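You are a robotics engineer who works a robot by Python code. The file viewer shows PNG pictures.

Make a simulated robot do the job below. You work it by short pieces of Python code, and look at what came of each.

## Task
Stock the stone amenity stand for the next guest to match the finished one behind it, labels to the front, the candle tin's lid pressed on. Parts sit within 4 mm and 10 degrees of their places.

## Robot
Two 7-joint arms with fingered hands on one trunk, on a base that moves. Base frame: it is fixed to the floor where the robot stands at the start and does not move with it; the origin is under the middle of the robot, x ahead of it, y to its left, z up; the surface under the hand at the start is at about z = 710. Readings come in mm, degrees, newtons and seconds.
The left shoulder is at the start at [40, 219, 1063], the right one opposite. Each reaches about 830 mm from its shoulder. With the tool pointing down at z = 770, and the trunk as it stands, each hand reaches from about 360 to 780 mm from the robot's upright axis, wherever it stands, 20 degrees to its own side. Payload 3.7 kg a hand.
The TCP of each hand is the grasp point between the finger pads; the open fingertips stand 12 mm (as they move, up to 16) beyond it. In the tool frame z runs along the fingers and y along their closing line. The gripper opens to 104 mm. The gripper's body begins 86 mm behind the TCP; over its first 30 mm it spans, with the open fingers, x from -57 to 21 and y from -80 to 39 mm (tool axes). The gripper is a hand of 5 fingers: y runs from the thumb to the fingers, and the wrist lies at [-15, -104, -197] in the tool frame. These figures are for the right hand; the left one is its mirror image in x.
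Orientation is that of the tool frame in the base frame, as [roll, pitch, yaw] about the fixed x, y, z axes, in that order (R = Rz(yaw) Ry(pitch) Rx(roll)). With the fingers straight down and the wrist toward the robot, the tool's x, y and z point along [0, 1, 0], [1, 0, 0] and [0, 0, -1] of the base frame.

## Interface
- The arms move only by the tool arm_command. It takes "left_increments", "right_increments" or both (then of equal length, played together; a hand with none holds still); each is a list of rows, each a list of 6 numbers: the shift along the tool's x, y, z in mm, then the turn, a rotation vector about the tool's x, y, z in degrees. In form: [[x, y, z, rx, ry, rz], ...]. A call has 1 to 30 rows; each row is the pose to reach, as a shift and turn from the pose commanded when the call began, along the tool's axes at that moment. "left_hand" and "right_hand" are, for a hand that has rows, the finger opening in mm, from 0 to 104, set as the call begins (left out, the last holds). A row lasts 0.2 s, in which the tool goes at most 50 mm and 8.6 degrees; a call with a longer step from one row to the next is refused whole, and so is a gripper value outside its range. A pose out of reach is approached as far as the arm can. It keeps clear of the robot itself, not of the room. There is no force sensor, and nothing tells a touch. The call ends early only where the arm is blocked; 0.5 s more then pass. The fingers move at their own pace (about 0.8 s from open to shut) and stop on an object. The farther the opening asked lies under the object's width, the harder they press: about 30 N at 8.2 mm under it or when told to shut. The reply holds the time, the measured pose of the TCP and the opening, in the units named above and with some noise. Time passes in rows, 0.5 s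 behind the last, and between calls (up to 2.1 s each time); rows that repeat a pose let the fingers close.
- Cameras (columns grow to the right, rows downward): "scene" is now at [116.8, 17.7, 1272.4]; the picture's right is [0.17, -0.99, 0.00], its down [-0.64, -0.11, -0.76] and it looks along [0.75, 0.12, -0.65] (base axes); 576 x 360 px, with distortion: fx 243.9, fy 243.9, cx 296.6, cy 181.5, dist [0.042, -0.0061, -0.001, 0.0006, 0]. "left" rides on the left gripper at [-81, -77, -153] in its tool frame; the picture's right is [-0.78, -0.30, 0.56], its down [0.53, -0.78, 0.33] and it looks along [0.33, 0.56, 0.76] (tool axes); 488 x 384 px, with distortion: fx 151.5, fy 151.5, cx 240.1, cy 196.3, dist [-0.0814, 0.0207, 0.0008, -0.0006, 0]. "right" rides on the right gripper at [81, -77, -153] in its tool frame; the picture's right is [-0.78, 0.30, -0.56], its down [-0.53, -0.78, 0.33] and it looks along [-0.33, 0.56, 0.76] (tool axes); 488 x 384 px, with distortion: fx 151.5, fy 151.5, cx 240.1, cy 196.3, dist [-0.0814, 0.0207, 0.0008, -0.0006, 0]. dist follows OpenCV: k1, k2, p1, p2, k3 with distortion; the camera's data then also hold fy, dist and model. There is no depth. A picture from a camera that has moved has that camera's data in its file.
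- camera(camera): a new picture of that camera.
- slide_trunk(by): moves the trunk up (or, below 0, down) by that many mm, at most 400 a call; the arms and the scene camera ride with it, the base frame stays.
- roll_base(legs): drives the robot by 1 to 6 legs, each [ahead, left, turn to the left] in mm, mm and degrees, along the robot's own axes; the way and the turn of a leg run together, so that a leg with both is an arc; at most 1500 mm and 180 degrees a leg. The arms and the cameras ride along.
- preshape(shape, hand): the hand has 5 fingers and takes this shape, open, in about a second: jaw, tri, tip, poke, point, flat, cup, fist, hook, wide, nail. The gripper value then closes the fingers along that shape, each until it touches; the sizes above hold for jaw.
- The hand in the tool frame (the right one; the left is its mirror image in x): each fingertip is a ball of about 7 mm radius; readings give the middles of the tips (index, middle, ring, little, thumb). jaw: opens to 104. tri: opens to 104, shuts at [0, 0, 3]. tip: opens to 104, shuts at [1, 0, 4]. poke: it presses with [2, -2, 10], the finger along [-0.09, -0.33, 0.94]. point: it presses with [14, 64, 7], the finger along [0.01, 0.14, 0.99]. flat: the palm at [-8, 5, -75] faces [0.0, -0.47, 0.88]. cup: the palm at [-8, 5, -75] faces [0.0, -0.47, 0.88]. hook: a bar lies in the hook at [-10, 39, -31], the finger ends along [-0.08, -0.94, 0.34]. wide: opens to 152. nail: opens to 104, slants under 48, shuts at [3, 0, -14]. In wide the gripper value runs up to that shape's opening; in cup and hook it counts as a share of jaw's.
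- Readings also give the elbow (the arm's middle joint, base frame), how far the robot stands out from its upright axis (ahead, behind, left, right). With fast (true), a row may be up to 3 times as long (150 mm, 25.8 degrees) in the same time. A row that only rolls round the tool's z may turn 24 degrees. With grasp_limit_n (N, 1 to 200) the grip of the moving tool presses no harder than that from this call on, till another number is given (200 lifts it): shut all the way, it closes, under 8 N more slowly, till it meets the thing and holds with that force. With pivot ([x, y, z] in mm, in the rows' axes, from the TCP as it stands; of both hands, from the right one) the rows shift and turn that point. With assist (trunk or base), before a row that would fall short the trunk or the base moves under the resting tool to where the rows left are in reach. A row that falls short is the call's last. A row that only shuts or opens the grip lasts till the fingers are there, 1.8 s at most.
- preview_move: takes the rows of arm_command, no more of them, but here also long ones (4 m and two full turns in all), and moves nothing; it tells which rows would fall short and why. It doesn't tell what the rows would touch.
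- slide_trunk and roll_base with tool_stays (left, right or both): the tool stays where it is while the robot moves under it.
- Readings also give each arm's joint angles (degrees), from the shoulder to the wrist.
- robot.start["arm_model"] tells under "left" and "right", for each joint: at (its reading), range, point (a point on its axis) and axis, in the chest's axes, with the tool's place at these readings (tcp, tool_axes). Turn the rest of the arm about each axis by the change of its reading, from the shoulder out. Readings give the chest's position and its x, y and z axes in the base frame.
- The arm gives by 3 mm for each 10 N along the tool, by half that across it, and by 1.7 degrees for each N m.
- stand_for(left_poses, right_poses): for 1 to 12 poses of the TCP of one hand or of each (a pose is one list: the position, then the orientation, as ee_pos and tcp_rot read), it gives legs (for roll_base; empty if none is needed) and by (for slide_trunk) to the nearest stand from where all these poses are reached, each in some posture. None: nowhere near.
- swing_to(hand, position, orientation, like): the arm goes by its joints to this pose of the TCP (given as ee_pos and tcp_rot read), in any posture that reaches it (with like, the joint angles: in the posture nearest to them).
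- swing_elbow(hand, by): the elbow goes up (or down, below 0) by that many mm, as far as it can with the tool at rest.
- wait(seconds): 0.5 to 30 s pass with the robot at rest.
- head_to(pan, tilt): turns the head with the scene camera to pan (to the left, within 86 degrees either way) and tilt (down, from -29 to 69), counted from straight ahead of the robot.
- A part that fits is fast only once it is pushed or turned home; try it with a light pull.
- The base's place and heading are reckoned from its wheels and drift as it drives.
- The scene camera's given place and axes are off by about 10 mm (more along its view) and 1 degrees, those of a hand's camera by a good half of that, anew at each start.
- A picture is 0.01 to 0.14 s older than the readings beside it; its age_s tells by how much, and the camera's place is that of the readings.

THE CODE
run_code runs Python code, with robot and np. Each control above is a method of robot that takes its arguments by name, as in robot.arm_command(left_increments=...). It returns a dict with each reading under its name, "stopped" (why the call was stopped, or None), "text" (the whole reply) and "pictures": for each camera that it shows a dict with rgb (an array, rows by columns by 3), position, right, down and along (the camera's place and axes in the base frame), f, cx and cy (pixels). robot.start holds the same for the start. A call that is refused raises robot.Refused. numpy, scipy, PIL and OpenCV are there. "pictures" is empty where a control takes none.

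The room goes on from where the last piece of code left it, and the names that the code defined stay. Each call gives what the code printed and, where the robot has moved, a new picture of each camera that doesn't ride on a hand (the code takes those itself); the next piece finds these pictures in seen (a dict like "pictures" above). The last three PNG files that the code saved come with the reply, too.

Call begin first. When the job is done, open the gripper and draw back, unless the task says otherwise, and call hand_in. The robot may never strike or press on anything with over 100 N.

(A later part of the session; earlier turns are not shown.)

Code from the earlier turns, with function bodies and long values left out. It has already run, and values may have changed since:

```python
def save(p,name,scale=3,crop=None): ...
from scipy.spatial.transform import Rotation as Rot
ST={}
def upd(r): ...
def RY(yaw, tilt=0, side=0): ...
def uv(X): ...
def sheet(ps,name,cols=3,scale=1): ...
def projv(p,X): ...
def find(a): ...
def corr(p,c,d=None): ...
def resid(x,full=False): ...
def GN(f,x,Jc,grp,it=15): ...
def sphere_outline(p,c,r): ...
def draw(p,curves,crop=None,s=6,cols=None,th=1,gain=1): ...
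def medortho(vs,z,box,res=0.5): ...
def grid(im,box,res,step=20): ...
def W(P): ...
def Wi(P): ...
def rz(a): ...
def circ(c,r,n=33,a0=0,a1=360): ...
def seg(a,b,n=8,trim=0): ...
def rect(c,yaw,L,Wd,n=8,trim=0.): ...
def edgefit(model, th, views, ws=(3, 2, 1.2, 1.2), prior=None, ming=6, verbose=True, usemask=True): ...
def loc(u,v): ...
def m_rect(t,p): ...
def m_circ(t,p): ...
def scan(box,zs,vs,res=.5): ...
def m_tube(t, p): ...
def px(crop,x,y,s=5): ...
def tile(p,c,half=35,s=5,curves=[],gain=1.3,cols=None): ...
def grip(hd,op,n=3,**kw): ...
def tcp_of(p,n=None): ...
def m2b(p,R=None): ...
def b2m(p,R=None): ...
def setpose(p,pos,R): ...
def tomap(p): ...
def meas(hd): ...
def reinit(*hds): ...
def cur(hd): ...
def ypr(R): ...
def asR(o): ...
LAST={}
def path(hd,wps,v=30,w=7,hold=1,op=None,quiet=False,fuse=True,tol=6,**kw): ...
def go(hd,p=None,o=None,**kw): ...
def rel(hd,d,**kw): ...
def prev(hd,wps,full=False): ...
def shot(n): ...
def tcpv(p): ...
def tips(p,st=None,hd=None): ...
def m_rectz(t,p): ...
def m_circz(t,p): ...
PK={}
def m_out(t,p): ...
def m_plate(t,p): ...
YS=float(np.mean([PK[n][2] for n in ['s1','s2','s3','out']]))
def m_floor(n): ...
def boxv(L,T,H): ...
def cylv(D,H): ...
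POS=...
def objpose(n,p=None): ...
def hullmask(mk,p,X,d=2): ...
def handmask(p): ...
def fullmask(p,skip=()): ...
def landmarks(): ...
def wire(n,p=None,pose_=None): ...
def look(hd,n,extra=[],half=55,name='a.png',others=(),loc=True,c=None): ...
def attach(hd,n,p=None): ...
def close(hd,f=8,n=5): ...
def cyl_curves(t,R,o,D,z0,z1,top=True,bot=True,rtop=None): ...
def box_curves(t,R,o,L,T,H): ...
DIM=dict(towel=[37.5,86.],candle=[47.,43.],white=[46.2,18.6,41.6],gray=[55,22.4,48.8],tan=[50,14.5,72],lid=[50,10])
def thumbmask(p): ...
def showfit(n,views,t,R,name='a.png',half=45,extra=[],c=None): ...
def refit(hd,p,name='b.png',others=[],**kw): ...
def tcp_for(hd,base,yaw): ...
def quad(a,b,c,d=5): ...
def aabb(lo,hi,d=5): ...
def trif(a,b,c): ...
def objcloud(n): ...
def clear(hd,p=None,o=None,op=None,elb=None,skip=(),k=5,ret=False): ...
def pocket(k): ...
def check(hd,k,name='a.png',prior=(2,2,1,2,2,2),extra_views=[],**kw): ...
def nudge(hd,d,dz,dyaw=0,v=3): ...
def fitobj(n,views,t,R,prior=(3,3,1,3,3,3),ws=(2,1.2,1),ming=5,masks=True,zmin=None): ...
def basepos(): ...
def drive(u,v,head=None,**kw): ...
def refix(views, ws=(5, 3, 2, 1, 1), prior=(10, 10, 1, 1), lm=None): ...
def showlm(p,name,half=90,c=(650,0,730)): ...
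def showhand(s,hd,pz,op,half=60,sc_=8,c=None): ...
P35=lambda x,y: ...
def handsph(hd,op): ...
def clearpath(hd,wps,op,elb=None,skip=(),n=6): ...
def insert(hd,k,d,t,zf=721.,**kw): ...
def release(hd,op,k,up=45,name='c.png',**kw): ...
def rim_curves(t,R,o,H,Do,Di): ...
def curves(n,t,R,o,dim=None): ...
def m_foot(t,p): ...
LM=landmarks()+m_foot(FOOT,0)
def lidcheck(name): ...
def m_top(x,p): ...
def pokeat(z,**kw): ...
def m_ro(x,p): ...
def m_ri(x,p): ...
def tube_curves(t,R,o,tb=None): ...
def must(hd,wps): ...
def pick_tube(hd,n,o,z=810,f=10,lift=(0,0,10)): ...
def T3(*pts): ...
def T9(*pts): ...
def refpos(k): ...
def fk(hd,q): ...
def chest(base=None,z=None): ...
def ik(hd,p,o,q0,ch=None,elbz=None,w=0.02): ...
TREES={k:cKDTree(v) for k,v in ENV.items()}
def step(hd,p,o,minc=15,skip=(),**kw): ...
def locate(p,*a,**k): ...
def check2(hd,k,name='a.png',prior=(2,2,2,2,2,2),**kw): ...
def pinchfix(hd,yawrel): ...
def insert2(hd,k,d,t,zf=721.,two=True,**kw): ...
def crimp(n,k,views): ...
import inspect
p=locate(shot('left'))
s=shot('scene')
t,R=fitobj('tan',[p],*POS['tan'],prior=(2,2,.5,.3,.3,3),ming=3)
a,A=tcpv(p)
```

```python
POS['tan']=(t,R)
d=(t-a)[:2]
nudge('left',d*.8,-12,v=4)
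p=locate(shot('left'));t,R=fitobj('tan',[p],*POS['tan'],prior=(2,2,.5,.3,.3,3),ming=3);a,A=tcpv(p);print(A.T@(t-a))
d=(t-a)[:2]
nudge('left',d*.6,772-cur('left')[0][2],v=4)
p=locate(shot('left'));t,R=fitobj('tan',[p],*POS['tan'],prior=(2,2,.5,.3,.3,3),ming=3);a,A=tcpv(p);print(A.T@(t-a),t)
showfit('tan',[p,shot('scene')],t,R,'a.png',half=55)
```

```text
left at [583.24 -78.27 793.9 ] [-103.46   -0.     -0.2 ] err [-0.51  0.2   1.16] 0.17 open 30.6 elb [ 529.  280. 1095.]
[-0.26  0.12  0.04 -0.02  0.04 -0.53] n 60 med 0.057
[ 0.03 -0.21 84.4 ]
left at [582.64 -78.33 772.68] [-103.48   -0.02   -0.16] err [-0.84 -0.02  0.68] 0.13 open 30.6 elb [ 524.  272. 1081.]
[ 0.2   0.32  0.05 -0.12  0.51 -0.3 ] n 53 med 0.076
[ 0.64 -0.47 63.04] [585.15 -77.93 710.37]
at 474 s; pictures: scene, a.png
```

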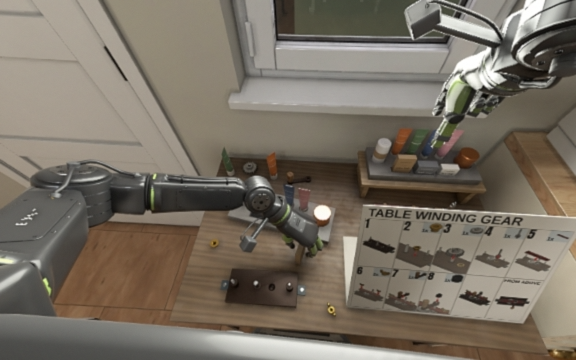

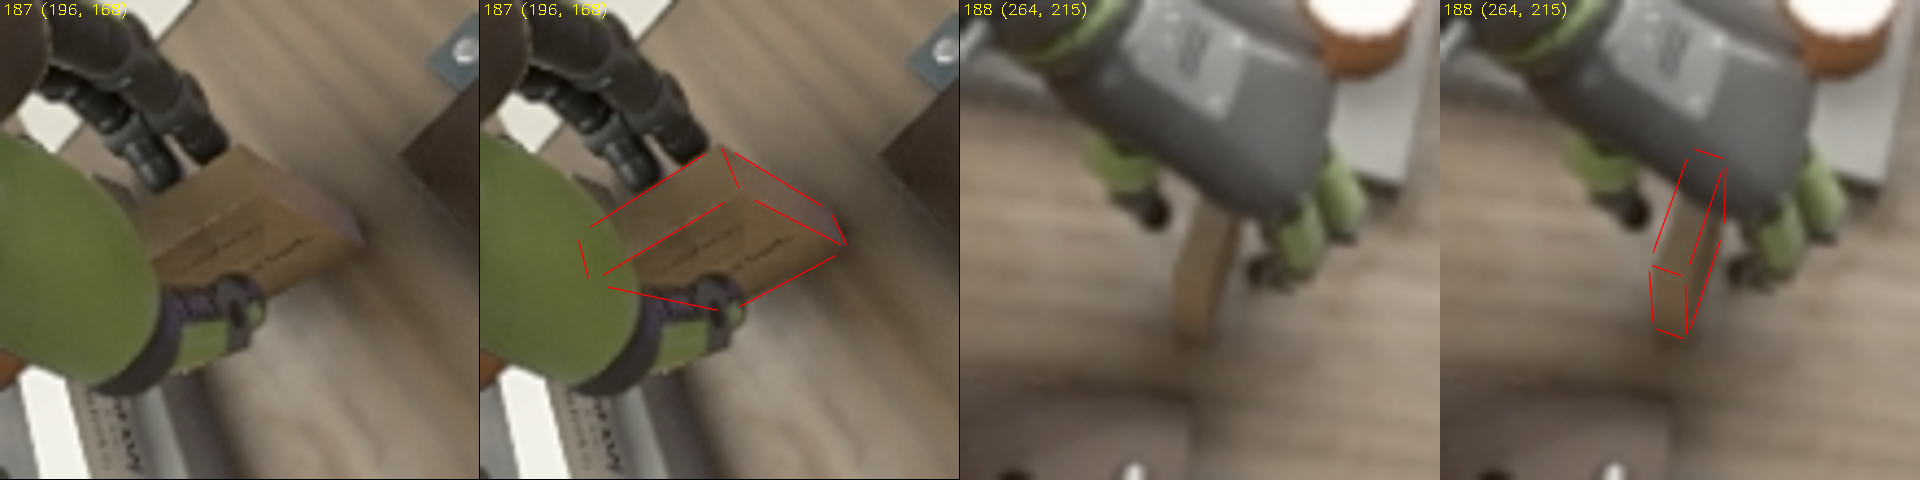

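```python
POS['tan']=(t,R)
grip('left',21,2)
close('left',12)
p1=locate(shot('left'));attach('left','tan',p1);t1,R1=refit('left',p1,prior=(2,2,.5,3,3,4),ming=3)
rel('left',(0,0,10),v=3,fuse=False)
p2=locate(shot('left'));t,R=refit('left',p2,prior=(2,2,1,3,3,3),ming=3);print(ST['left_opening'],ST['left_fingertips'])
showfit('tan',[p1],t1,R1,'b.png',half=55);showfit('tan',[p2,shot('scene')],t,R,'a.png',half=55)
```

```text
open 11.3 [[-8.8, 10.9, 3.4], [8.8, 12.3, 3.2], [0.0, -13.9, 2.6]]
[ 0.45 -0.55  0.05  1.11 -0.46 -1.06] n 56 med 0.065
obj base [586.06 -77.36 710.42] tilt/yaw [  -0.06    0.5  -105.55] in tool [ 1.43 -1.24 63.14]
left at [584.32 -77.78 784.32] [-103.47   -0.01   -0.13] err [0.83 0.52 2.32] 0.1 open 11.3 elb [ 528.  275. 1090.]
[-0.05  0.07  0.06 -0.09  0.06  0.05] n 55 med 0.068
obj base [587.26 -76.54 721.4 ] tilt/yaw [  -0.06    0.42 -105.45] in tool [ 1.32 -1.18 63.08]
11.3 [[-8.8, 10.9, 3.4], [8.8, 12.3, 3.2], [24.3, -3.5, -66.3], [36.8, -5.8, -70.7], [0.0, -13.9, 2.6]]
at 478 s; pictures: scene, b.png, a.png
```

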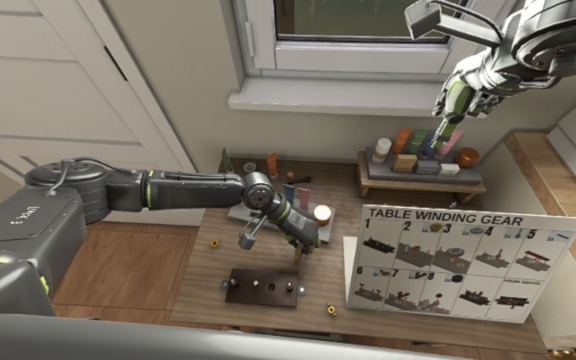

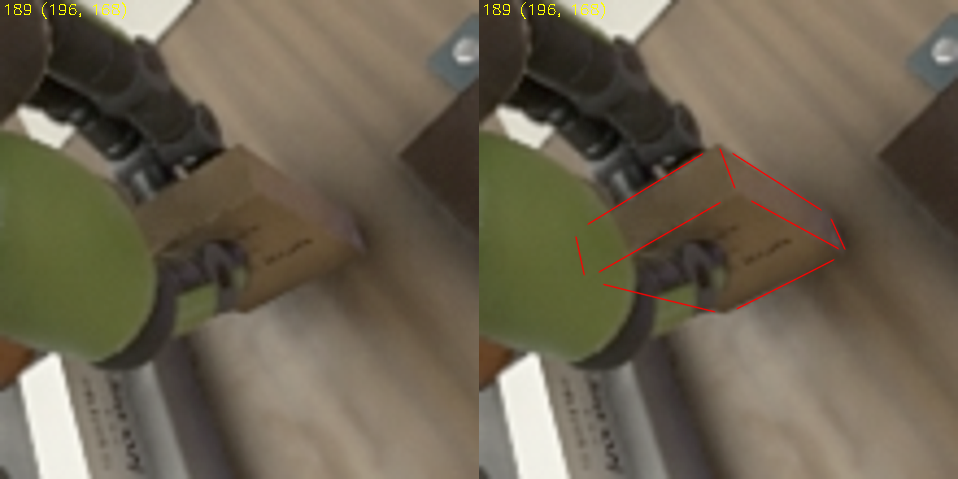

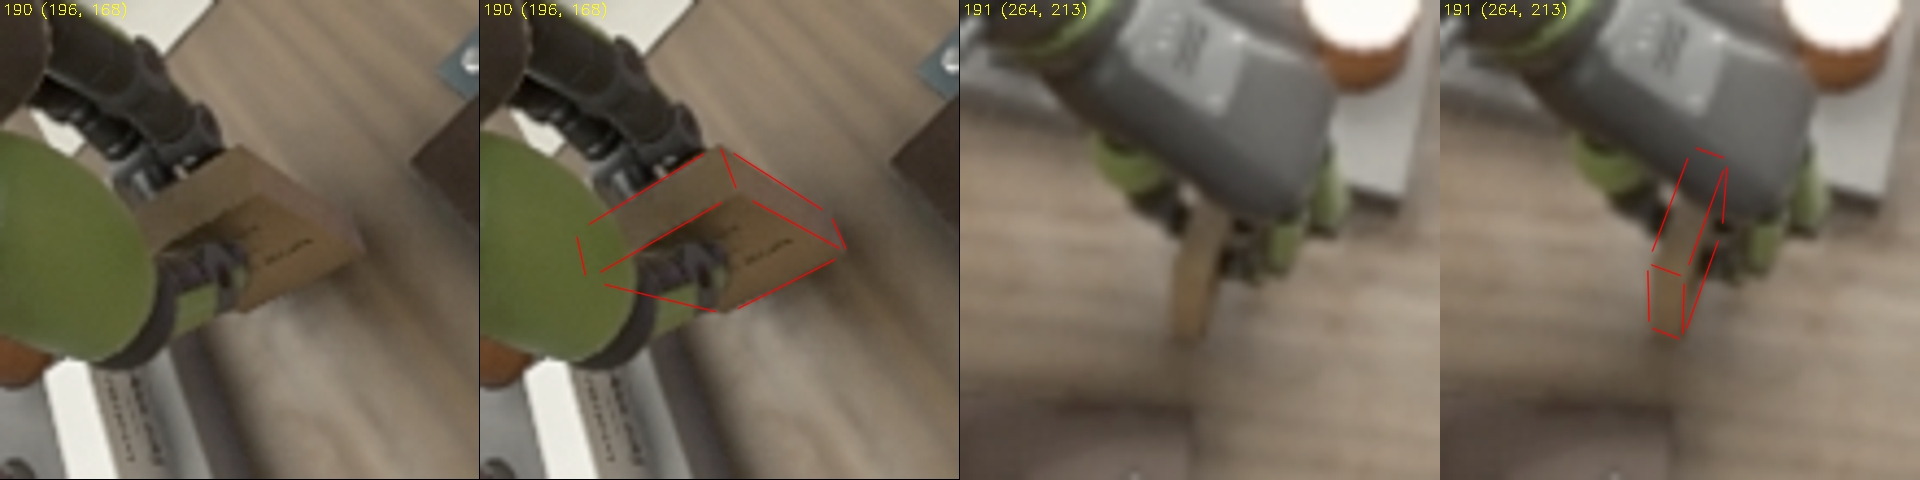

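```python
K='s1'
pT,AT=tcp_for('left',(*PK[K][:2],775),YS);print(pT,ypr(AT))
c,C=cur('left')
wps=[((c[0],c[1],850),C),((610,-10,850),(-57,0,0)),((640,pT[1]+8,850),AT),((pT[0],pT[1],850),AT),(pT,AT)]
must('left',wps+[(pT-[0,0,54],AT)])
clearpath('left',[(c,C)]+wps+[(pT-[0,0,54],AT)],12)
clear('left',pT-[0,0,54],AT,26)
```

```text
[691.41  61.26 838.1 ] [-8.89  0.48 -0.42]
every row is in reach
[(14, 'towel', 'curl', (691, 61, 784)), (24, 'gray', 'tip', (691, 61, 784)), (38, 'stand', 'tip', (691, 61, 784)), (53, 'blue', 'finger', (691, 61, 816)), (60, 'white', 'tip', (583, -78, 781))]
clear [(14, 'towel', 'curl'), (26, 'gray', 'tip'), (38, 'stand', 'tip'), (52, 'blue', 'finger'), (63, 'table', 'tip')]
at 478 s; pictures: scene
```

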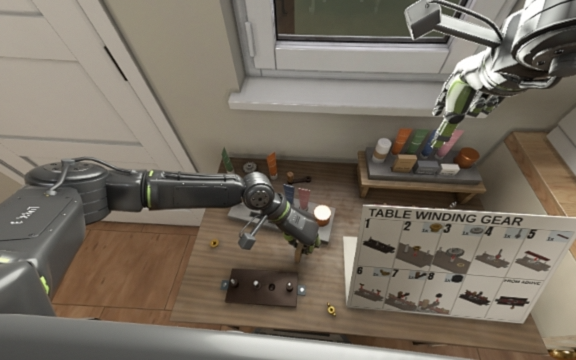

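```python
path('left',wps[:1],v=12)
path('left',wps[1:],v=15,w=5,hold=2)
d,t,R=check('left',K,ming=3)
print(ST['left_joint angles'])
```

```text
left at [583.68 -76.83 852.24] [-103.42   -0.01   -0.12] err [0.19 1.47 2.24] 0.12 open 11.3 elb [ 535.  293. 1115.]
left at [689.47  62.62 840.07] [-9.18  0.55 -0.49] err [-1.94  1.36  1.97] 0.31 open 11.0 elb [ 447.  352. 1075.]
[ 0.29  0.06 -0.48  0.34 -0.07 -0.73] n 57 med 0.093
obj base [690.58  62.92 777.51] tilt/yaw [  0.47   0.03 -11.47] in tool [ 1.78 -0.88 63.56]
to pocket [ 0.32 -0.71] yaw err -0.7261278575778771 base z 777.5132686591871 open 11.0
[41.6, 49.5, -72.9, 116.9, 20.2, -65.0, 64.6]
at 486 s; pictures: scene, a.png
```

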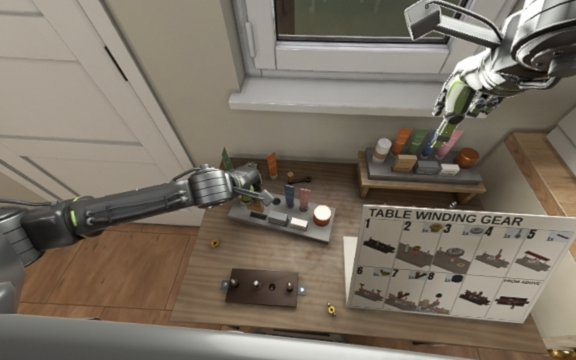

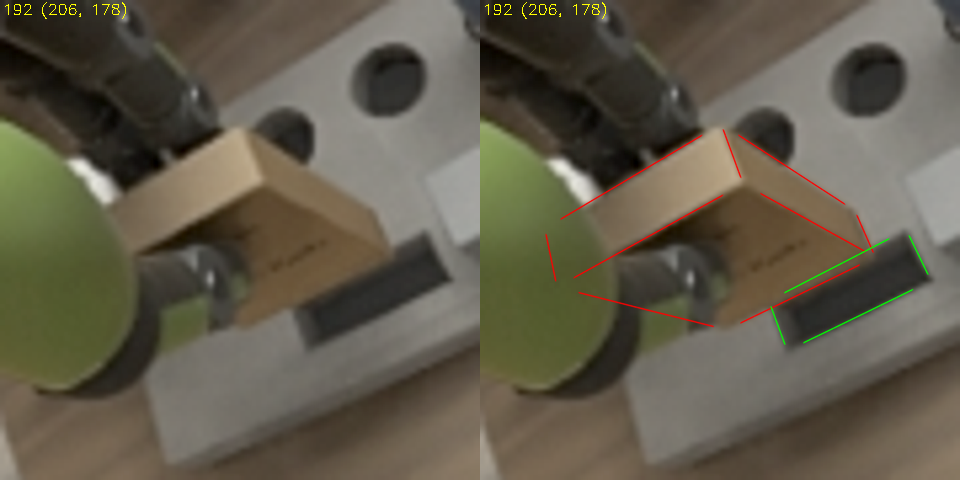

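```python
nudge('left',d*.7,742-t[2],dyaw=0.5,v=6)
d,t,R=check2('left',K,ming=3)
print(Rot.from_matrix(R).as_euler('xyz',degrees=True))
```

```text
left at [691.24  61.33 803.1 ] [-8.51  0.47 -0.51] err [0.09 0.23 0.02] 0.09 open 11.1 elb [ 441.  341. 1059.]
[ 0.46  0.19 -0.87 -0.    0.3   0.09] n 122 med 0.14
obj base [692.94  61.77 739.95] tilt/yaw [  0.35   1.23 -11.05] in tool [ 1.99 -0.75 64.42]
to pocket [-2.03  0.44] base z 739.9549711000088 open 11.1
[  0.35   1.23 -11.05]
at 488 s; pictures: scene, a.png
```

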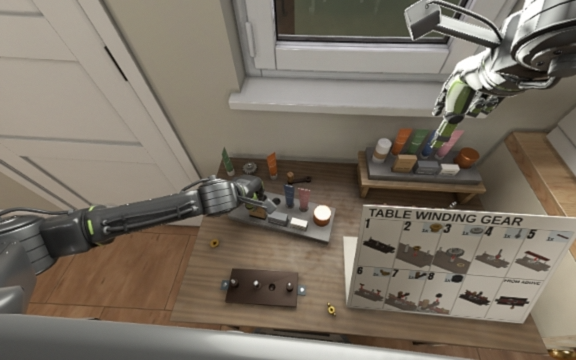

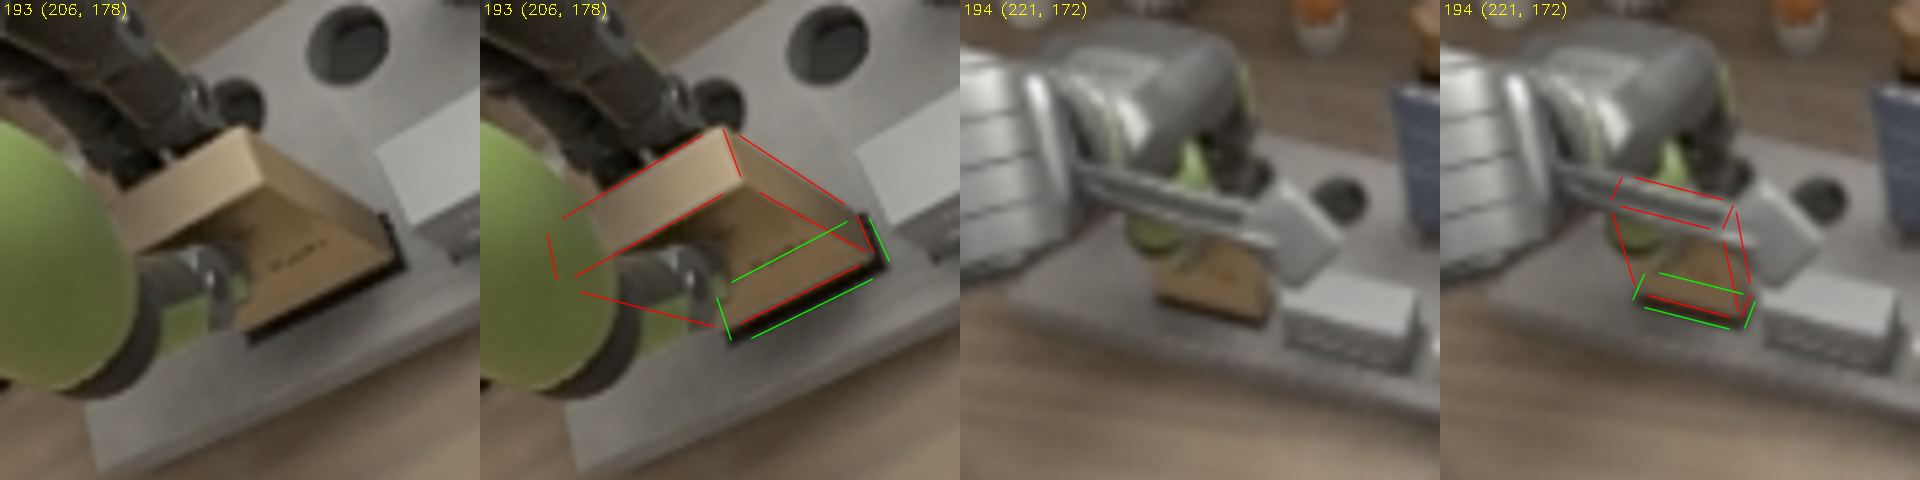

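```python
t2=insert2('left',K,d,t,zf=721.,two=False,ming=3)
```

```text
left at [689.91  60.84 801.48] [-8.48  0.54 -0.52] err [ 0.18 -0.57  0.36] 0.1 open 11.7 elb [ 442.  340. 1060.]
[ 0.11 -0.21 -0.03  0.02  0.88  0.48] n 57 med 0.092
obj base [689.9   60.95 738.82] tilt/yaw [  0.36   1.21 -10.28] in tool [ 1.68 -1.5  64.44]
to pocket [1.   1.26] yaw err 0.459953435913663 base z 738.822789967645 open 11.7
left at [690.66  61.04 801.17] [-8.55  0.44 -0.54] err [ 0.33 -1.13  0.05] 0.15 open 11.7 elb [ 439.  340. 1059.]
[ 0.03  0.01 -0.07  0.14  0.03  0.17] n 59 med 0.055
obj base [691.8  62.5 737.3] tilt/yaw [  0.15   1.21 -10.36] in tool [ 1.83 -1.52 64.51]
to pocket [-0.9  -0.29] yaw err 0.38380631006291566 base z 737.3033559214048 open 11.7
left at [691.56  61.51 794.31] [-8.45  0.52 -0.46] err [ 1.68 -0.52  0.19] 0.03 open 11.7 elb [ 439.  339. 1054.]
[692.27  62.51 729.42] [-1.37 -0.3 ]
left at [691.23  61.34 785.14] [-8.56  0.51 -0.52] err [ 1.77 -0.59 -0.56] 0.13 open 11.7 elb [ 439.  339. 1055.]
[691.78  62.76 722.77] [-0.88 -0.55] 11.7
at 491 s; pictures: scene, a.png, b.png
```

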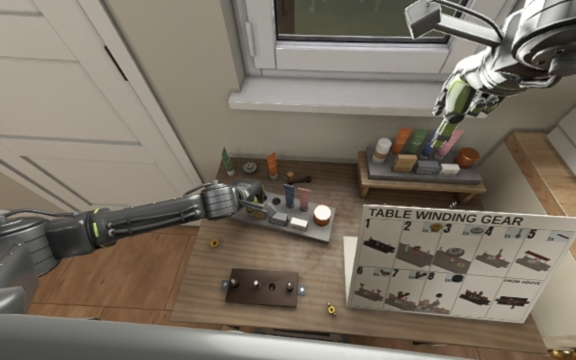

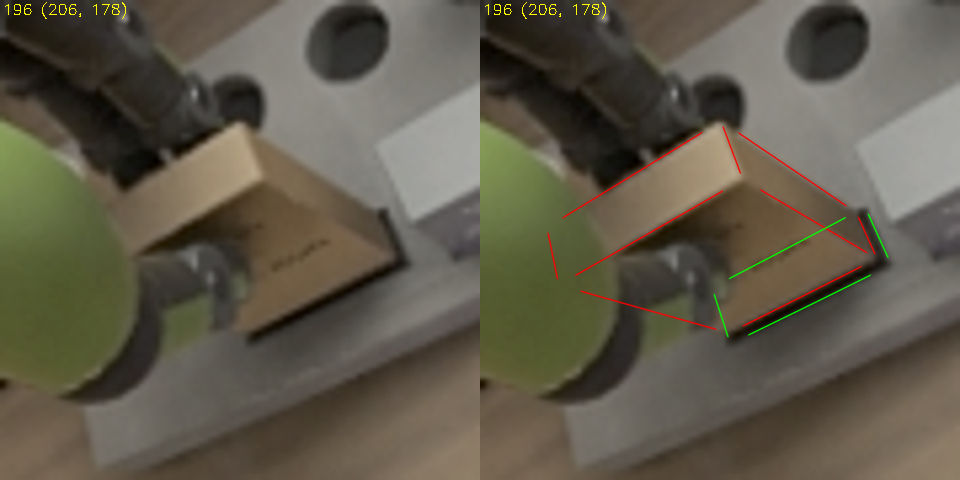

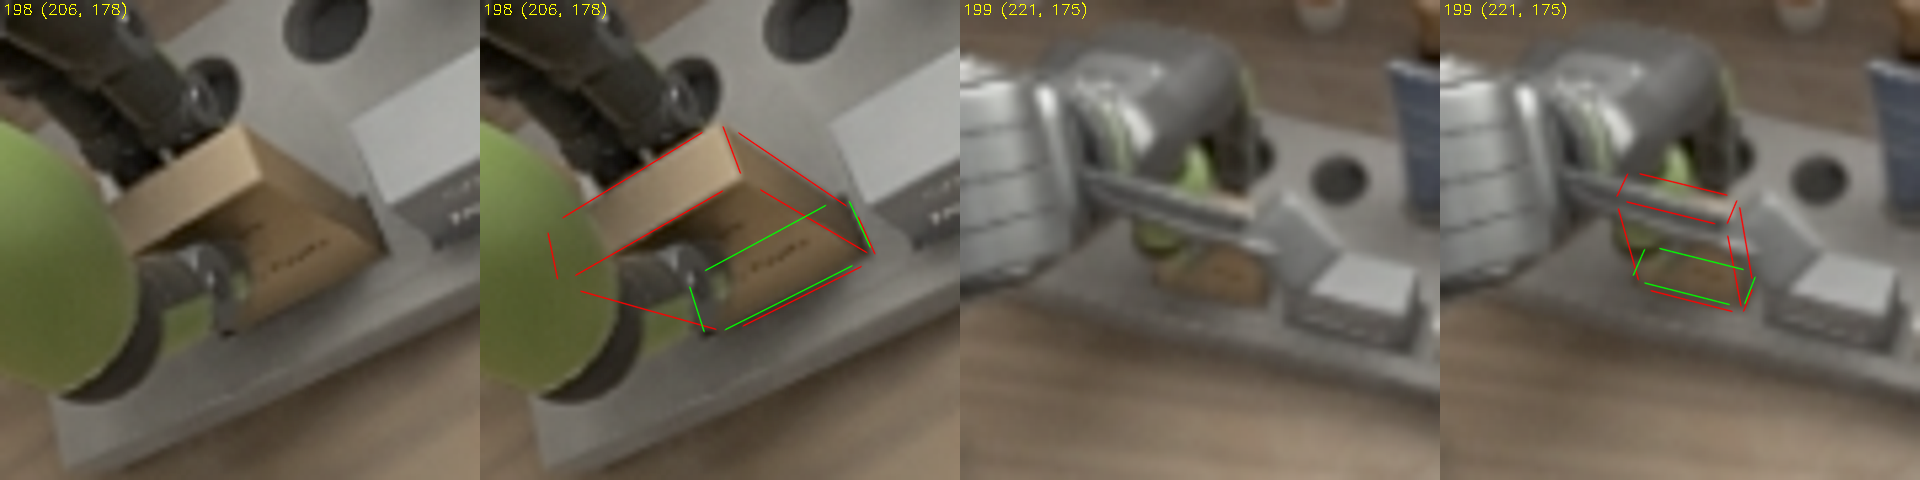

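```python
nudge('left',(-.6,-.3),-1)
release('left',26,K,up=45,ming=3)
save(LAST.get('pv'),'a.png',1)
p=shot('left');save(p,'a.png',2.5)
```

```text
left at [690.18  60.95 785.3 ] [-8.48  0.49 -0.48] err [ 1.31 -0.69  0.6 ] 0.05 open 11.3 elb [ 442.  337. 1054.]
left at [689.92  63.31 831.88] [-8.49  0.48 -0.5 ] err [1.06 1.68 2.18] 0.07 open 27.3 elb [ 443.  348. 1069.]
[-1.67 -1.31  2.63  0.16  0.02 -0.12] n 76 med 0.137
placed tan [689.21  61.06 722.93] off [-1.69 -1.15] [ 0.15  0.05 -0.12]
at 495 s; pictures: scene, c.png, a.png
```

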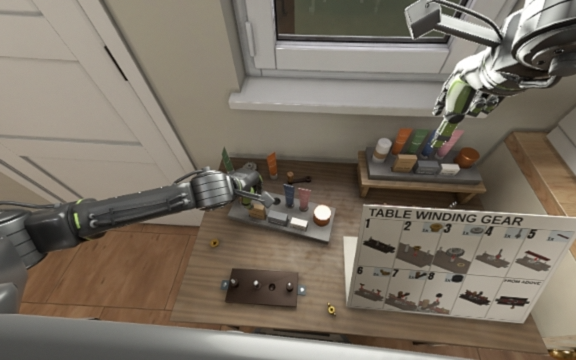

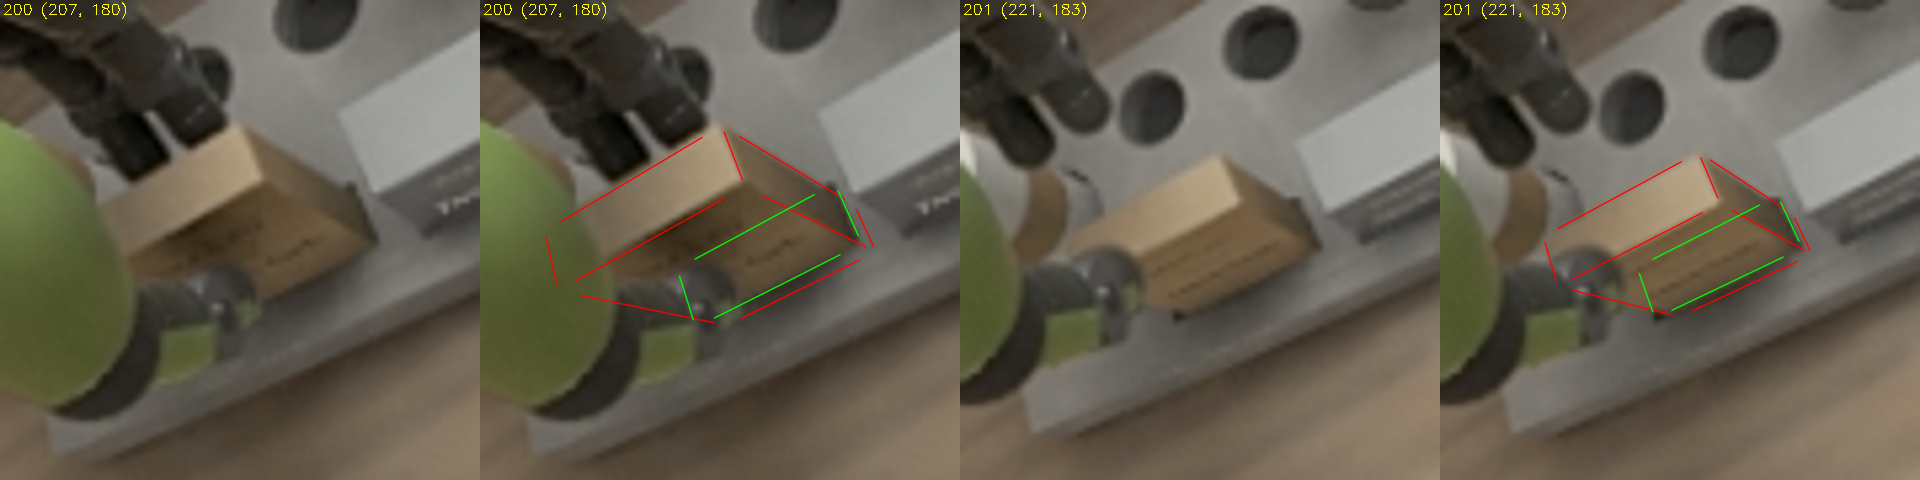

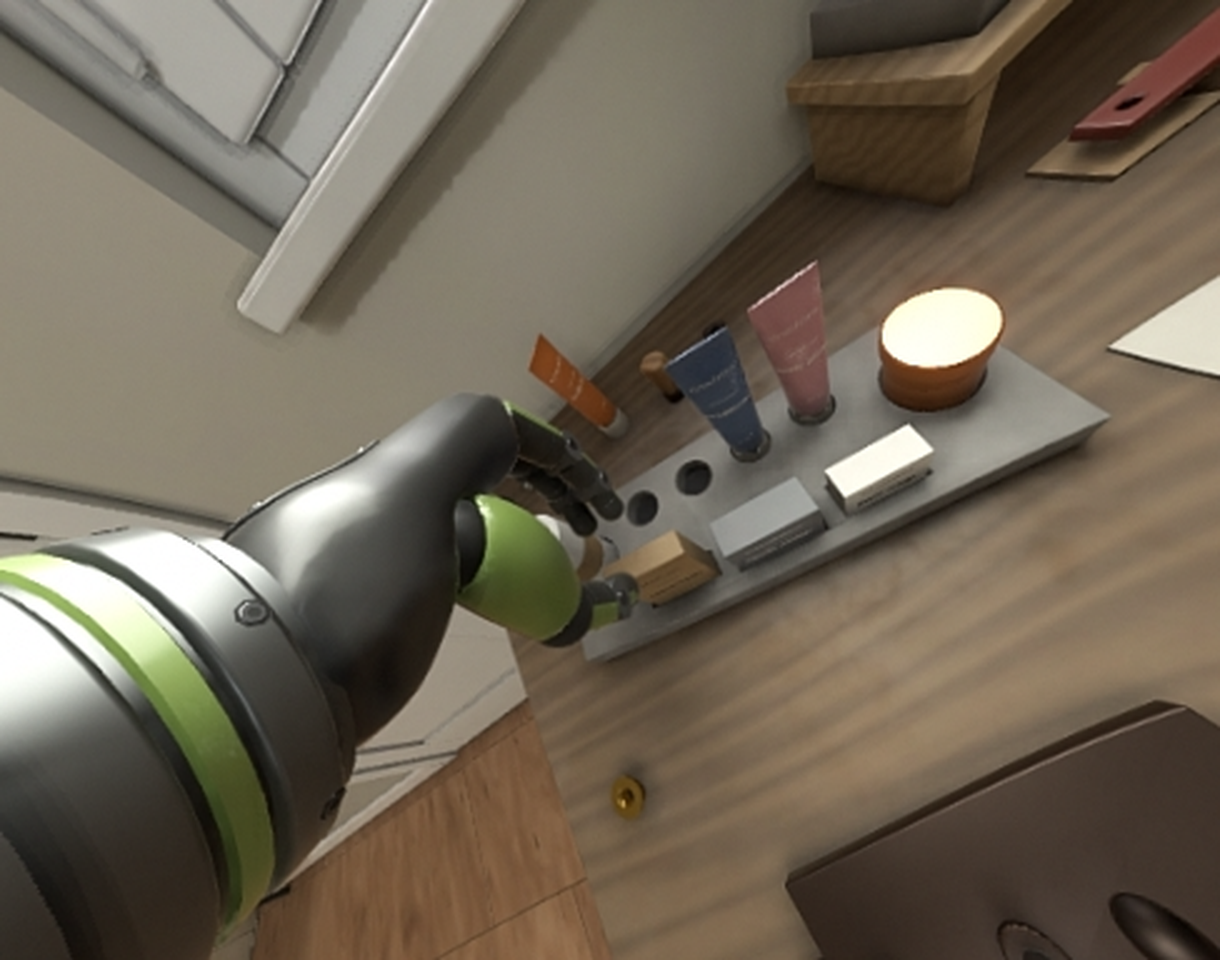

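```python
POS['tan']=(np.array([690.2,61.3,721.]),rz(YS))
rel('left',(0,0,60),v=15)
print({k:(v[0].round(1),round(Rot.from_matrix(v[1]).as_euler('xyz',degrees=True)[2],1)) for k,v in POS.items()})
print(list(TREES), {k:v for k,v in ST.items() if 'finger' not in k and k not in('text','pictures')})
```

```text
left at [689.47  59.79 890.87] [-8.49  0.54 -0.48] err [ 0.6  -1.84  1.17] 0.07 open 27.3 elb [ 458.  357. 1093.]
{'white': (array([667.4, -67.5, 720.3]), np.float64(-10.7)), 'gray': (array([679.6,  -2.9, 720.6]), np.float64(-10.8)), 'candle': (array([ 696.4, -133.7,  720.5]), np.float64(0.0)), 'towel': (array([742.3, 113.1, 720.5]), np.float64(0.0)), 'lid': (array([ 696.7, -133.8,  765. ]), np.float64(0.0)), 'green': (array([864.4, 194. , 710.4]), np.float64(89.1)), 'orange': (array([860.5,  38.8, 710.4]), np.float64(49.3)), 'pink': (array([728.8, -76.7, 725.3]), np.float64(-9.1)), 'tan': (array([690.2,  61.3, 721. ]), np.float64(-10.7)), 'blue': (array([737. , -31.6, 721.8]), np.float64(-15.5))}
['sign', 'shelf', 'refstand', 'refbox', 'reftubes', 'reftowel', 'refcandle', 'wall', 'sill', 'counter', 'dish', 'pins', 'crank', 'stand', 'table', 'yellow', 'pinion'] {'stopped': None, 't': 496.2, 'left_ee_pos': [620.0, 307.3, 891.2], 'left_tcp_rot': [179.5, 0.5, 103.1], 'left_opening': 27.3, 'left_shape': 'tri', 'left_joint angles': [46.6, 50.8, -70.5, 123.0, 26.6, -72.1, 63.9], 'left_elbow': [294.7, 498.9, 1093.0], 'right_ee_pos': [732.6, -27.4, 1140.9], 'right_tcp_rot': [179.9, 0.0, 91.2], 'right_opening': 61.4, 'right_shape': 'tri', 'right_joint angles': [121.7, 51.2, -102.4, 130.0, -103.7, 91.7, -83.3], 'right_elbow': [645.3, -340.8, 1343.8], 'trunk travel left (down, up)': [-473.0, -2.0], 'robot x, y, heading': [271.5, 1.7, 21.4], 'stands out': [496.0, 286.0, 523.0,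 522.0], 'chest position': [273.1, 2.0, 1234.5], 'chest axes': [[0.9309, 0.3652, -0.0021], [-0.3652, 0.9309, 0.0], [0.0019, 0.0007, 1.0]], 'head pan, tilt': [4.9, 55.0], 'arm_model': {'left': {'at': [58.27, 70.46, -15.79, 130.07, 79.88, -106.55, 44.86], 'range': [[-66.0, 170.0], [-23.0, 147.0], [-147.0, 147.0], [2.0, 144.0], [-164.0, 164.0], [-115.0, 115.0], [-172.0, 172.0]], 'point': [[38.2, 149.2, 0.9], [38.2, 217.7, 1.0], [65.3, 307.4, -15.6], [143.0, 514.8, -40.6], [191.4, 464.6, 25.1], [265.0, 329.8, 151.8], [298.2, 329.9, 107.9]], 'axis': [[0.0, -1.0, -0.0014], [0.5246, -0.0012, 0.8514], [-0.2847, -0.9427, 0.1741], [0.6294, -0.3209, -0.7078], [-0.37, 0.6772, -0.636], [-0.5621, -0.7082, -0.4271], [-0.6037, -0.0017, 0.7972]], 'slides': [False, False, False, False, False, False, False], 'tcp': [369.9, 315.2, -45.3], 'tool_axes': [[-0.0003, 1.0, 0.0019], [1.0, 0.0003, 0.0023], [0.0023, 0.0019, -1.0]]}, 'right': {'at': [92.07, 18.65, -69.6, 79.77, -123.68, 90.89, -125.17], 'range': [[-66.0, 170.0], [-23.0, 147.0], [-147.0, 147.0], [2.0, 144.0], [-164.0, 164.0], [-115.0, 115.0], [-172.0, 172.0]], 'point': [[38.2, -152.1, 0.4], [38.2, -220.6, 0.3], [128.3, -251.0, 3.7], [344.3, -304.3, 18.8], [404.1, -237.2, 52.0], [493.7, -74.6, 124.0], [526.9, -74.5, 80.1]], 'axis': [[0.0, -1.0, -0.0014], [0.0377, 0.0014, -0.9993], [0.9468, -0.3198, 0.0353], [-0.1467, -0.3316, 0.9319], [0.4499, 0.8167, 0.3614], [-0.6517, 0.5769, -0.4924], [0.6036, 0.0014, -0.7973]], 'slides': [False, False, False, False, False, False, False], 'tcp': [598.5, -59.3, -73.0], 'tool_axes': [[0.0, 1.0, 0.0018], [1.0, 0.0, 0.0022], [0.0022, 0.0018, -1.0]]}}, "right joints allow a turn about the tool's z of": [290.0, -60.0], "left joints allow a turn about the tool's z of": [220.0, -110.0], 'right hand out of reach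, approached as far as the arm can': 'row 7 (row 7: joint 4 at its end (1 is at the shoulder); short by 17.0 mm and 0.0 degrees)', 'left hand out of reach, approached as far as the arm can': 'row 12 (row 12: joint 4 at its end (1 is at the shoulder); short by 7.0 mm and 1.0 degrees)'}
at 496 s; pictures: scene
```

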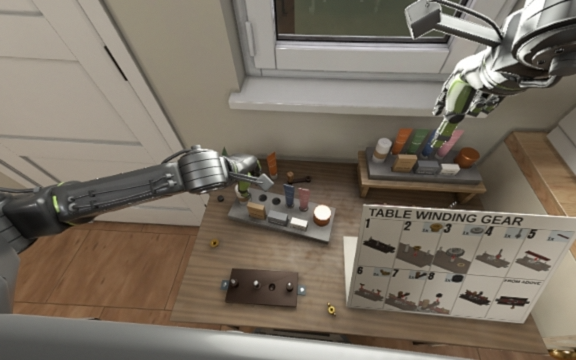

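```python
q0=np.array(ST['left_joint angles']);print(chest(),basepos())
def tryk(base,z,p,o,hd='left',seeds=None):
    best=None
    for s in seeds or [q0,[70,30,-60,120,60,-80,0],[60,40,-40,130,90,-60,-20]]:
        q,e,el=ik(hd,np.array(p,float),o,np.array(s,float),chest(base,z))
        if best is None or e<best[1]-.05: best=(q,e,el)
    return best
for base in [(254,-98,0),(254,-70,0),(254,-70,-15),(254,-70,-25),(215,-20,0),(215,-20,-15)]:
    for z in (1234,1150,1080):
        out=[]
        for side in (0,10,-10):
            q,e,el=tryk(base,z,(864,194,810),(-91,0,side));out.append((side,round(e,1),round(q[3]),int(el[2])))
        print(base,z,out)
print(RY(-91,0,10)@[15,-104,-197])
```

```text
(array([ 255.27,  -97.22, 1234.5 ]), array([[ 1.,  0.,  0.],
       [-0.,  1., -0.],
       [-0.,  0.,  1.]])) [253.67 -96.91  -0.13]
(254, -98, 0) 1234 [(0, np.float64(27.5), 8, 1122), (10, np.float64(8.9), 8, 1118), (-10, np.float64(47.1), 8, 1125)]
(254, -98, 0) 1150 [(0, np.float64(12.5), 8, 1078), (10, np.float64(0.1), 30, 1034), (-10, np.float64(32.6), 8, 1080)]
(254, -98, 0) 1080 [(0, np.float64(5.1), 8, 1042), (10, np.float64(0.1), 40, 982), (-10, np.float64(25.4), 8, 1044)]
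(254, -70, 0) 1234 [(0, np.float64(23.2), 8, 1121), (10, np.float64(4.2), 8, 1117), (-10, np.float64(43.0), 8, 1124)]
(254, -70, 0) 1150 [(0, np.float64(8.0), 8, 1077), (10, np.float64(0.1), 36, 1023), (-10, np.float64(28.3), 8, 1079)]
(254, -70, 0) 1080 [(0, np.float64(0.7), 11, 1036), (10, np.float64(0.1), 45, 974), (-10, np.float64(21.0), 8, 1043)]
(254, -70, -15) 1234 [(0, np.float64(0.1), 26, 1087), (10, np.float64(0.1), 48, 1061), (-10, np.float64(15.1), 8, 1118)]
(254, -70, -15) 1150 [(0, np.float64(0.1), 46, 1017), (10, np.float64(0.1), 61, 1005), (-10, np.float64(0.3), 15, 1061)]
(254, -70, -15) 1080 [(0, np.float64(0.1), 53, 970), (10, np.float64(0.0), 67, 960), (-10, np.float64(0.1), 32, 994)]
(254, -70, -25) 1234 [(0, np.float64(0.1), 44, 1072), (10, np.float64(0.0), 59, 1072), (-10, np.float64(0.6), 11, 1109)]
(254, -70, -25) 1150 [(0, np.float64(0.0), 58, 1017), (10, np.float64(0.1), 70, 1034), (-10, np.float64(0.1), 41, 1026)]
(254, -70, -25) 1080 [(0, np.float64(0.0), 64, 973), (10, np.float64(0.0), 75, 966), (-10, np.float64(0.0), 49, 979)]
(215, -20, 0) 1234 [(0, np.float64(39.8), 8, 1123), (10, np.float64(20.5), 8, 1119), (-10, np.float64(59.9), 8, 1126)]
(215, -20, 0) 1150 [(0, np.float64(24.7), 8, 1079), (10, np.float64(4.6), 8, 1075), (-10, np.float64(45.4), 8, 1081)]
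(215, -20, 0) 1080 [(0, np.float64(17.5), 8, 1044), (10, np.float64(0.2), 23, 1011), (-10, np.float64(38.3), 8, 1045)]
(215, -20, -15) 1234 [(0, np.float64(9.9), 8, 1118), (10, np.float64(0.1), 33, 1074), (-10, np.float64(30.1), 8, 1121)]
(215, -20, -15) 1150 [(0, np.float64(0.1), 28, 1039), (10, np.float64(0.1), 50, 1009), (-10, np.float64(14.9), 8, 1076)]
(215, -20, -15) 1080 [(0, np.float64(0.1), 38, 986), (10, np.float64(0.1), 57, 964), (-10, np.float64(7.2), 8, 1040)]
[-17.62 104.32 196.61]
at 496 s; pictures: none, as the robot has not moved
```

```python
B=(254,-88,-20)
for side in (0,6,10):
    for z in (810,825,845):
        q,e,el=tryk(B,1234,(864,194,z),(-91,0,side));print(side,z,round(e,1),q.round(),end=' ');clear('left',(864,194,z),(-91,0,side),28,el,skip=('green',),k=3)
for side in (0,6,10):
    p_=(*PK['t2'][:2],821);q,e,el=tryk(B,1234,p_,(-8,0,side));print('t2',side,round(e,1),q.round(),end=' ');clear('left',p_,(-8,0,side),24,el,skip=('green',),k=4)
for yaw in (49,):
  for tilt in (0,10):
    for z in (810,845):
        p_=(860.5,38.8,z);q,e,el=tryk(B,1234,p_,(yaw,tilt,0));print('or',tilt,z,round(e,1),q.round(),end=' ');clear('left',p_,(yaw,tilt,0),28,el,skip=('orange','green'),k=4)
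p_=(*PK['t1'][:2],821);q,e,el=tryk(B,1234,p_,(-8,0,0));print('t1',round(e,1),q.round(),end=' ');clear('left',p_,(-8,0,0),24,el,skip=('green',),k=4)
print(DIM)
```

```text
0 810 0.1 [  44.   45.  -24.   32.   87.  -85. -103.] clear [(19, 'wall', 'wrist'), (49, 'sill', 'palm'), (89, 'orange', 'finger')]
0 825 0.1 [  43.   47.  -25.   37.   88.  -86. -100.] clear [(19, 'wall', 'wrist'), (37, 'sill', 'palm'), (92, 'orange', 'finger')]
0 845 0.1 [ 42.  49. -25.  42.  89. -87. -97.] clear [(19, 'wall', 'wrist'), (20, 'sill', 'palm'), (99, 'orange', 'finger')]
6 810 0.1 [  35.   49.  -21.   45.   90.  -79. -102.] clear [(40, 'wall', 'wrist'), (49, 'sill', 'palm'), (88, 'orange', 'finger')]
6 825 0.1 [ 34.  50. -21.  48.  91. -80. -99.] clear [(38, 'sill', 'palm'), (40, 'wall', 'wrist'), (91, 'orange', 'finger')]
6 845 0.1 [ 34.  52. -21.  52.  92. -81. -96.] clear [(22, 'sill', 'palm'), (40, 'wall', 'wrist'), (98, 'orange', 'finger')]
10 810 0.1 [  30.   50.  -19.   51.   92.  -75. -102.] clear [(44, 'wall', 'curl'), (50, 'sill', 'palm'), (87, 'table', 'tip')]
10 825 0.1 [ 30.  53. -21.  54.  94. -75. -99.] clear [(39, 'sill', 'palm'), (44, 'wall', 'curl'), (91, 'orange', 'finger')]
10 845 0.1 [ 29.  54. -19.  57.  93. -77. -96.] clear [(24, 'sill', 'palm'), (44, 'wall', 'curl'), (98, 'orange', 'finger')]
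t2 0 0.0 [ 36.  59. -70. 115.  17. -66.  80.] clear [(21, 'blue', 'tip'), (38, 'tan', 'tip'), (51, 'gray', 'tip'), (59, 'orange', 'finger')]
t2 6 0.0 [ 38.  56. -71. 115.  16. -74.  77.] clear [(22, 'blue', 'tip'), (38, 'tan', 'tip'), (51, 'gray', 'tip'), (62, 'orange', 'finger')]
t2 10 0.0 [ 39.  54. -73. 115.  15. -79.  76.] clear [(22, 'blue', 'tip'), (37, 'tan', 'tip'), (51, 'gray', 'tip'), (63, 'pink', 'palm')]
or 0 810 0.0 [ 45.  37. -61.  80.  20. -93. 107.] clear [(30, 'sill', 'cam'), (49, 'wall', 'finger'), (58, 'crank', 'tip'), (82, 'towel', 'curl')]
or 0 845 0.0 [ 47.  38. -60.  85.  22. -98. 105.] clear [(32, 'sill', 'palm'), (49, 'wall', 'finger'), (87, 'crank', 'tip'), (97, 'blue', 'thumb')]
or 10 810 0.0 [ 44.  34. -64.  80.  10. -98. 110.] clear [(48, 'sill', 'cam'), (53, 'wall', 'finger'), (56, 'crank', 'tip'), (67, 'blue', 'flange')]
or 10 845 0.0 [  46.   36.  -63.   85.   12. -102.  108.] clear [(38, 'sill', 'finger'), (53, 'wall', 'finger'), (84, 'crank', 'tip'), (91, 'blue', 'thumb')]
t1 0.0 [ 35.  67. -70. 115.  19. -59.  79.] clear [(29, 'towel', 'tip'), (36, 'tan', 'tip'), (43, 'orange', 'finger'), (63, 'blue', 'tip')]
{'towel': [np.float64(37.044422512244324), np.float64(85.06218383175043)], 'candle': [np.float64(46.39710558157013), 40], 'white': [46.2, 18.6, 41.6], 'gray': [55, 22.4, 48.8], 'tan': [49.3, 14.6, 76.5], 'lid': [np.float64(48.88034845622585), np.float64(11.283658569927196)]}
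at 496 s; pictures: none, as the robot has not moved
```

```python
go('left',(660,75,925),(-20,0,0),v=15)
drive(254,-88,-20,tool_stays='left')
upd(robot.head_to(pan=25,tilt=52))
print(cur('left'),cur('right'),ST['left_joint angles'])
clear('left');clear('right')
vs=[shot('left'),shot('scene')]
refix(vs)
vs=[shot('left'),shot('scene')]
sheet([draw(v,LM,None,2) if False else v for v in vs],'a.png',2,1.7)
```

```text
left at [659.16  75.96 925.47] [-20.     0.16  -0.06] err [-0.84  0.96  0.47] 0.17 open 27.3 elb [ 433.  386. 1129.]
base [255.64 -88.12 -20.73] 
(array([660.49,  71.89, 924.4 ]), array([[ 0.35,  0.94, -0.  ],
       [ 0.94, -0.35, -0.  ],
       [-0.  ,  0.  , -1.  ]])) (array([ 575.66, -418.01, 1141.  ]), array([[ 0.65,  0.76,  0.  ],
       [ 0.76, -0.65, -0.  ],
       [-0.  ,  0.  , -1.  ]])) [36.2, 88.6, -67.9, 143.5, 25.3, -57.4, 75.3]
clear [(115, 'blue', 'finger'), (115, 'tan', 'tip'), (119, 'towel', 'tip'), (139, 'pink', 'finger'), (147, 'gray', 'tip')]
clear [(154, 'sign', 'tip'), (268, 'dish', 'palm'), (300, 'yellow', 'tip'), (323, 'refbox', 'tip'), (333, 'reftubes', 'finger')]
[-1.56 -4.85 -0.21 -0.97] n 349 med 0.216
{'o': array([-3.66,  3.92,  0.  ]), 'th': np.float64(20.56302610620868)}
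at 503 s; pictures: scene, a.png
```

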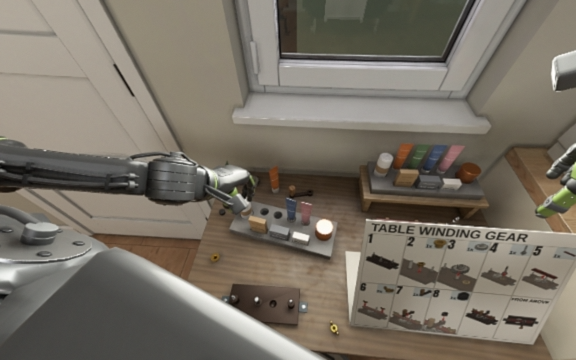

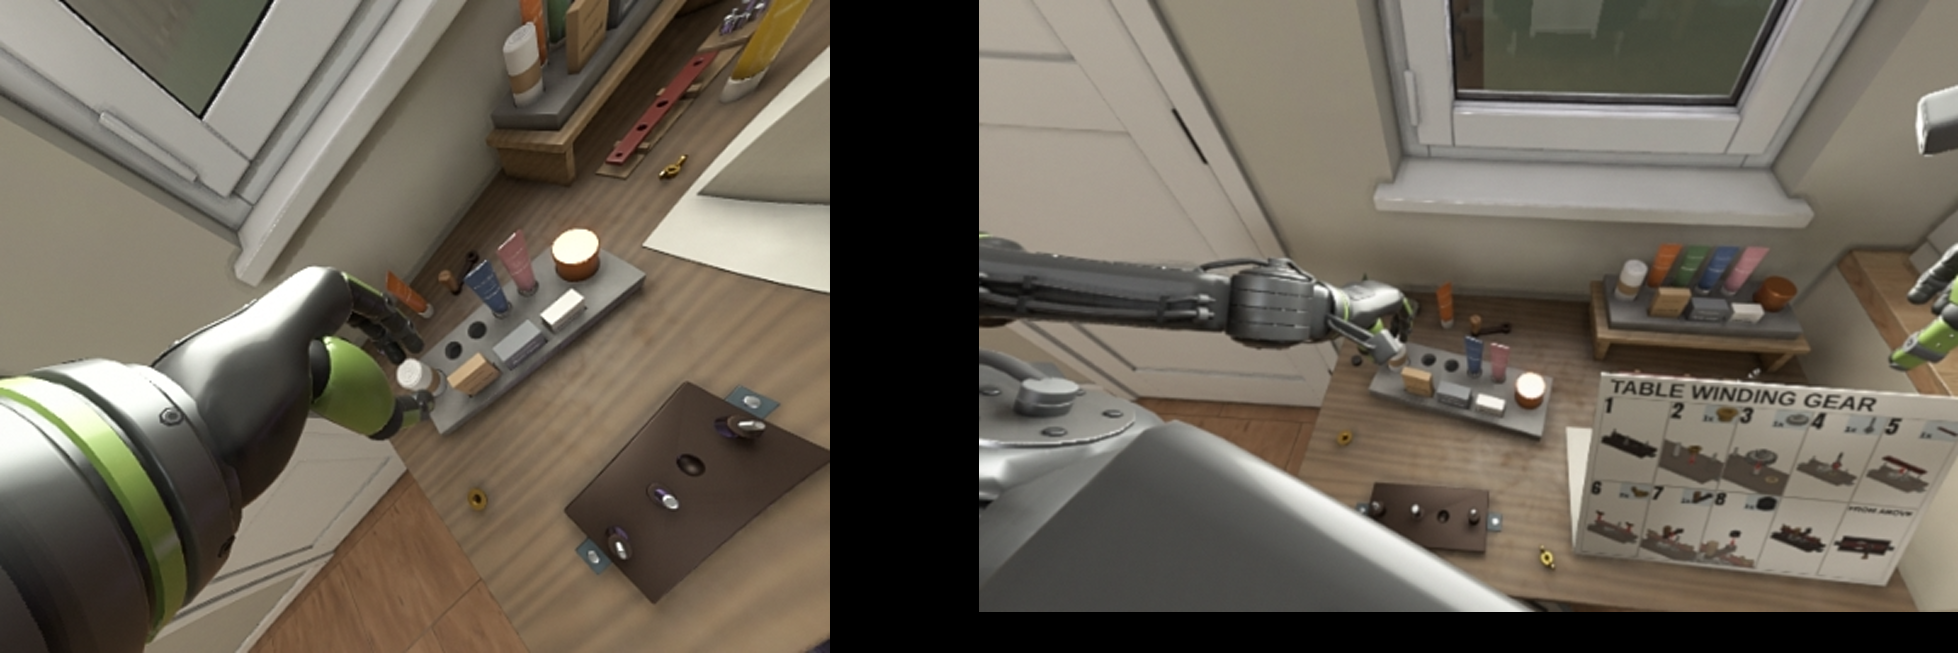

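```python
oG=(-91,0,6)
c,C=cur('left')
wps=[((720,120,925),(-40,0,0)),((770,185,905),oG),((790,194,870),oG)]
must('left',wps+[((864,194,845),oG),((864,194,810),oG)])
clearpath('left',[(c,C)]+wps,28)
path('left',wps,v=20,w=6,hold=2)
print(ST['left_joint angles']);clear('left')
vs=[shot('left'),shot('scene')]
tt=refix(vs,ws=(3,2,1,1))
p=locate(shot('left'));s=shot('scene')
t0,R0g=POS['green'][0],rz(-91)
t,R=fitobj('green',[p],t0,R0g,prior=(3,3,.3,.2,.2,5));print(t,Rot.from_matrix(R).as_euler('xyz',degrees=True))
showfit('green',[p,s],t,R,'a.png',half=55);save(p,'b.png',2.5)
```

```text
every row is in reach
[(57, 'green', 'tip', (790, 194, 870)), (72, 'towel', 'tip', (790, 194, 870)), (83, 'sill', 'palm', (790, 194, 870)), (114, 'wall', 'wrist', (790, 194, 870)), (115, 'tan', 'tip', (660, 76, 924))]
left at [791.29 191.4  870.6 ] [-90.92   0.18   5.87] err [ 1.29 -2.6   0.6 ] 0.23 open 27.3 elb [ 528.  375. 1179.]
[37.2, 78.7, -58.0, 81.5, 123.9, -56.5, -91.4]
clear [(57, 'green', 'tip'), (72, 'towel', 'tip'), (82, 'sill', 'palm'), (113, 'wall', 'wrist'), (121, 'orange', 'finger')]
[ 1.46 -1.09 -0.73  0.21] n 298 med 0.188
{'o': array([-1.08,  1.24,  0.  ]), 'th': np.float64(20.76837719186861)}
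[ 0.3  -1.3   0.01 -0.02  0.02 -0.94] n 41 med 0.065
[864.72 192.71 710.41] [ -0.02  -0.02 -91.94]
at 507 s; pictures: scene, a.png, b.png
```

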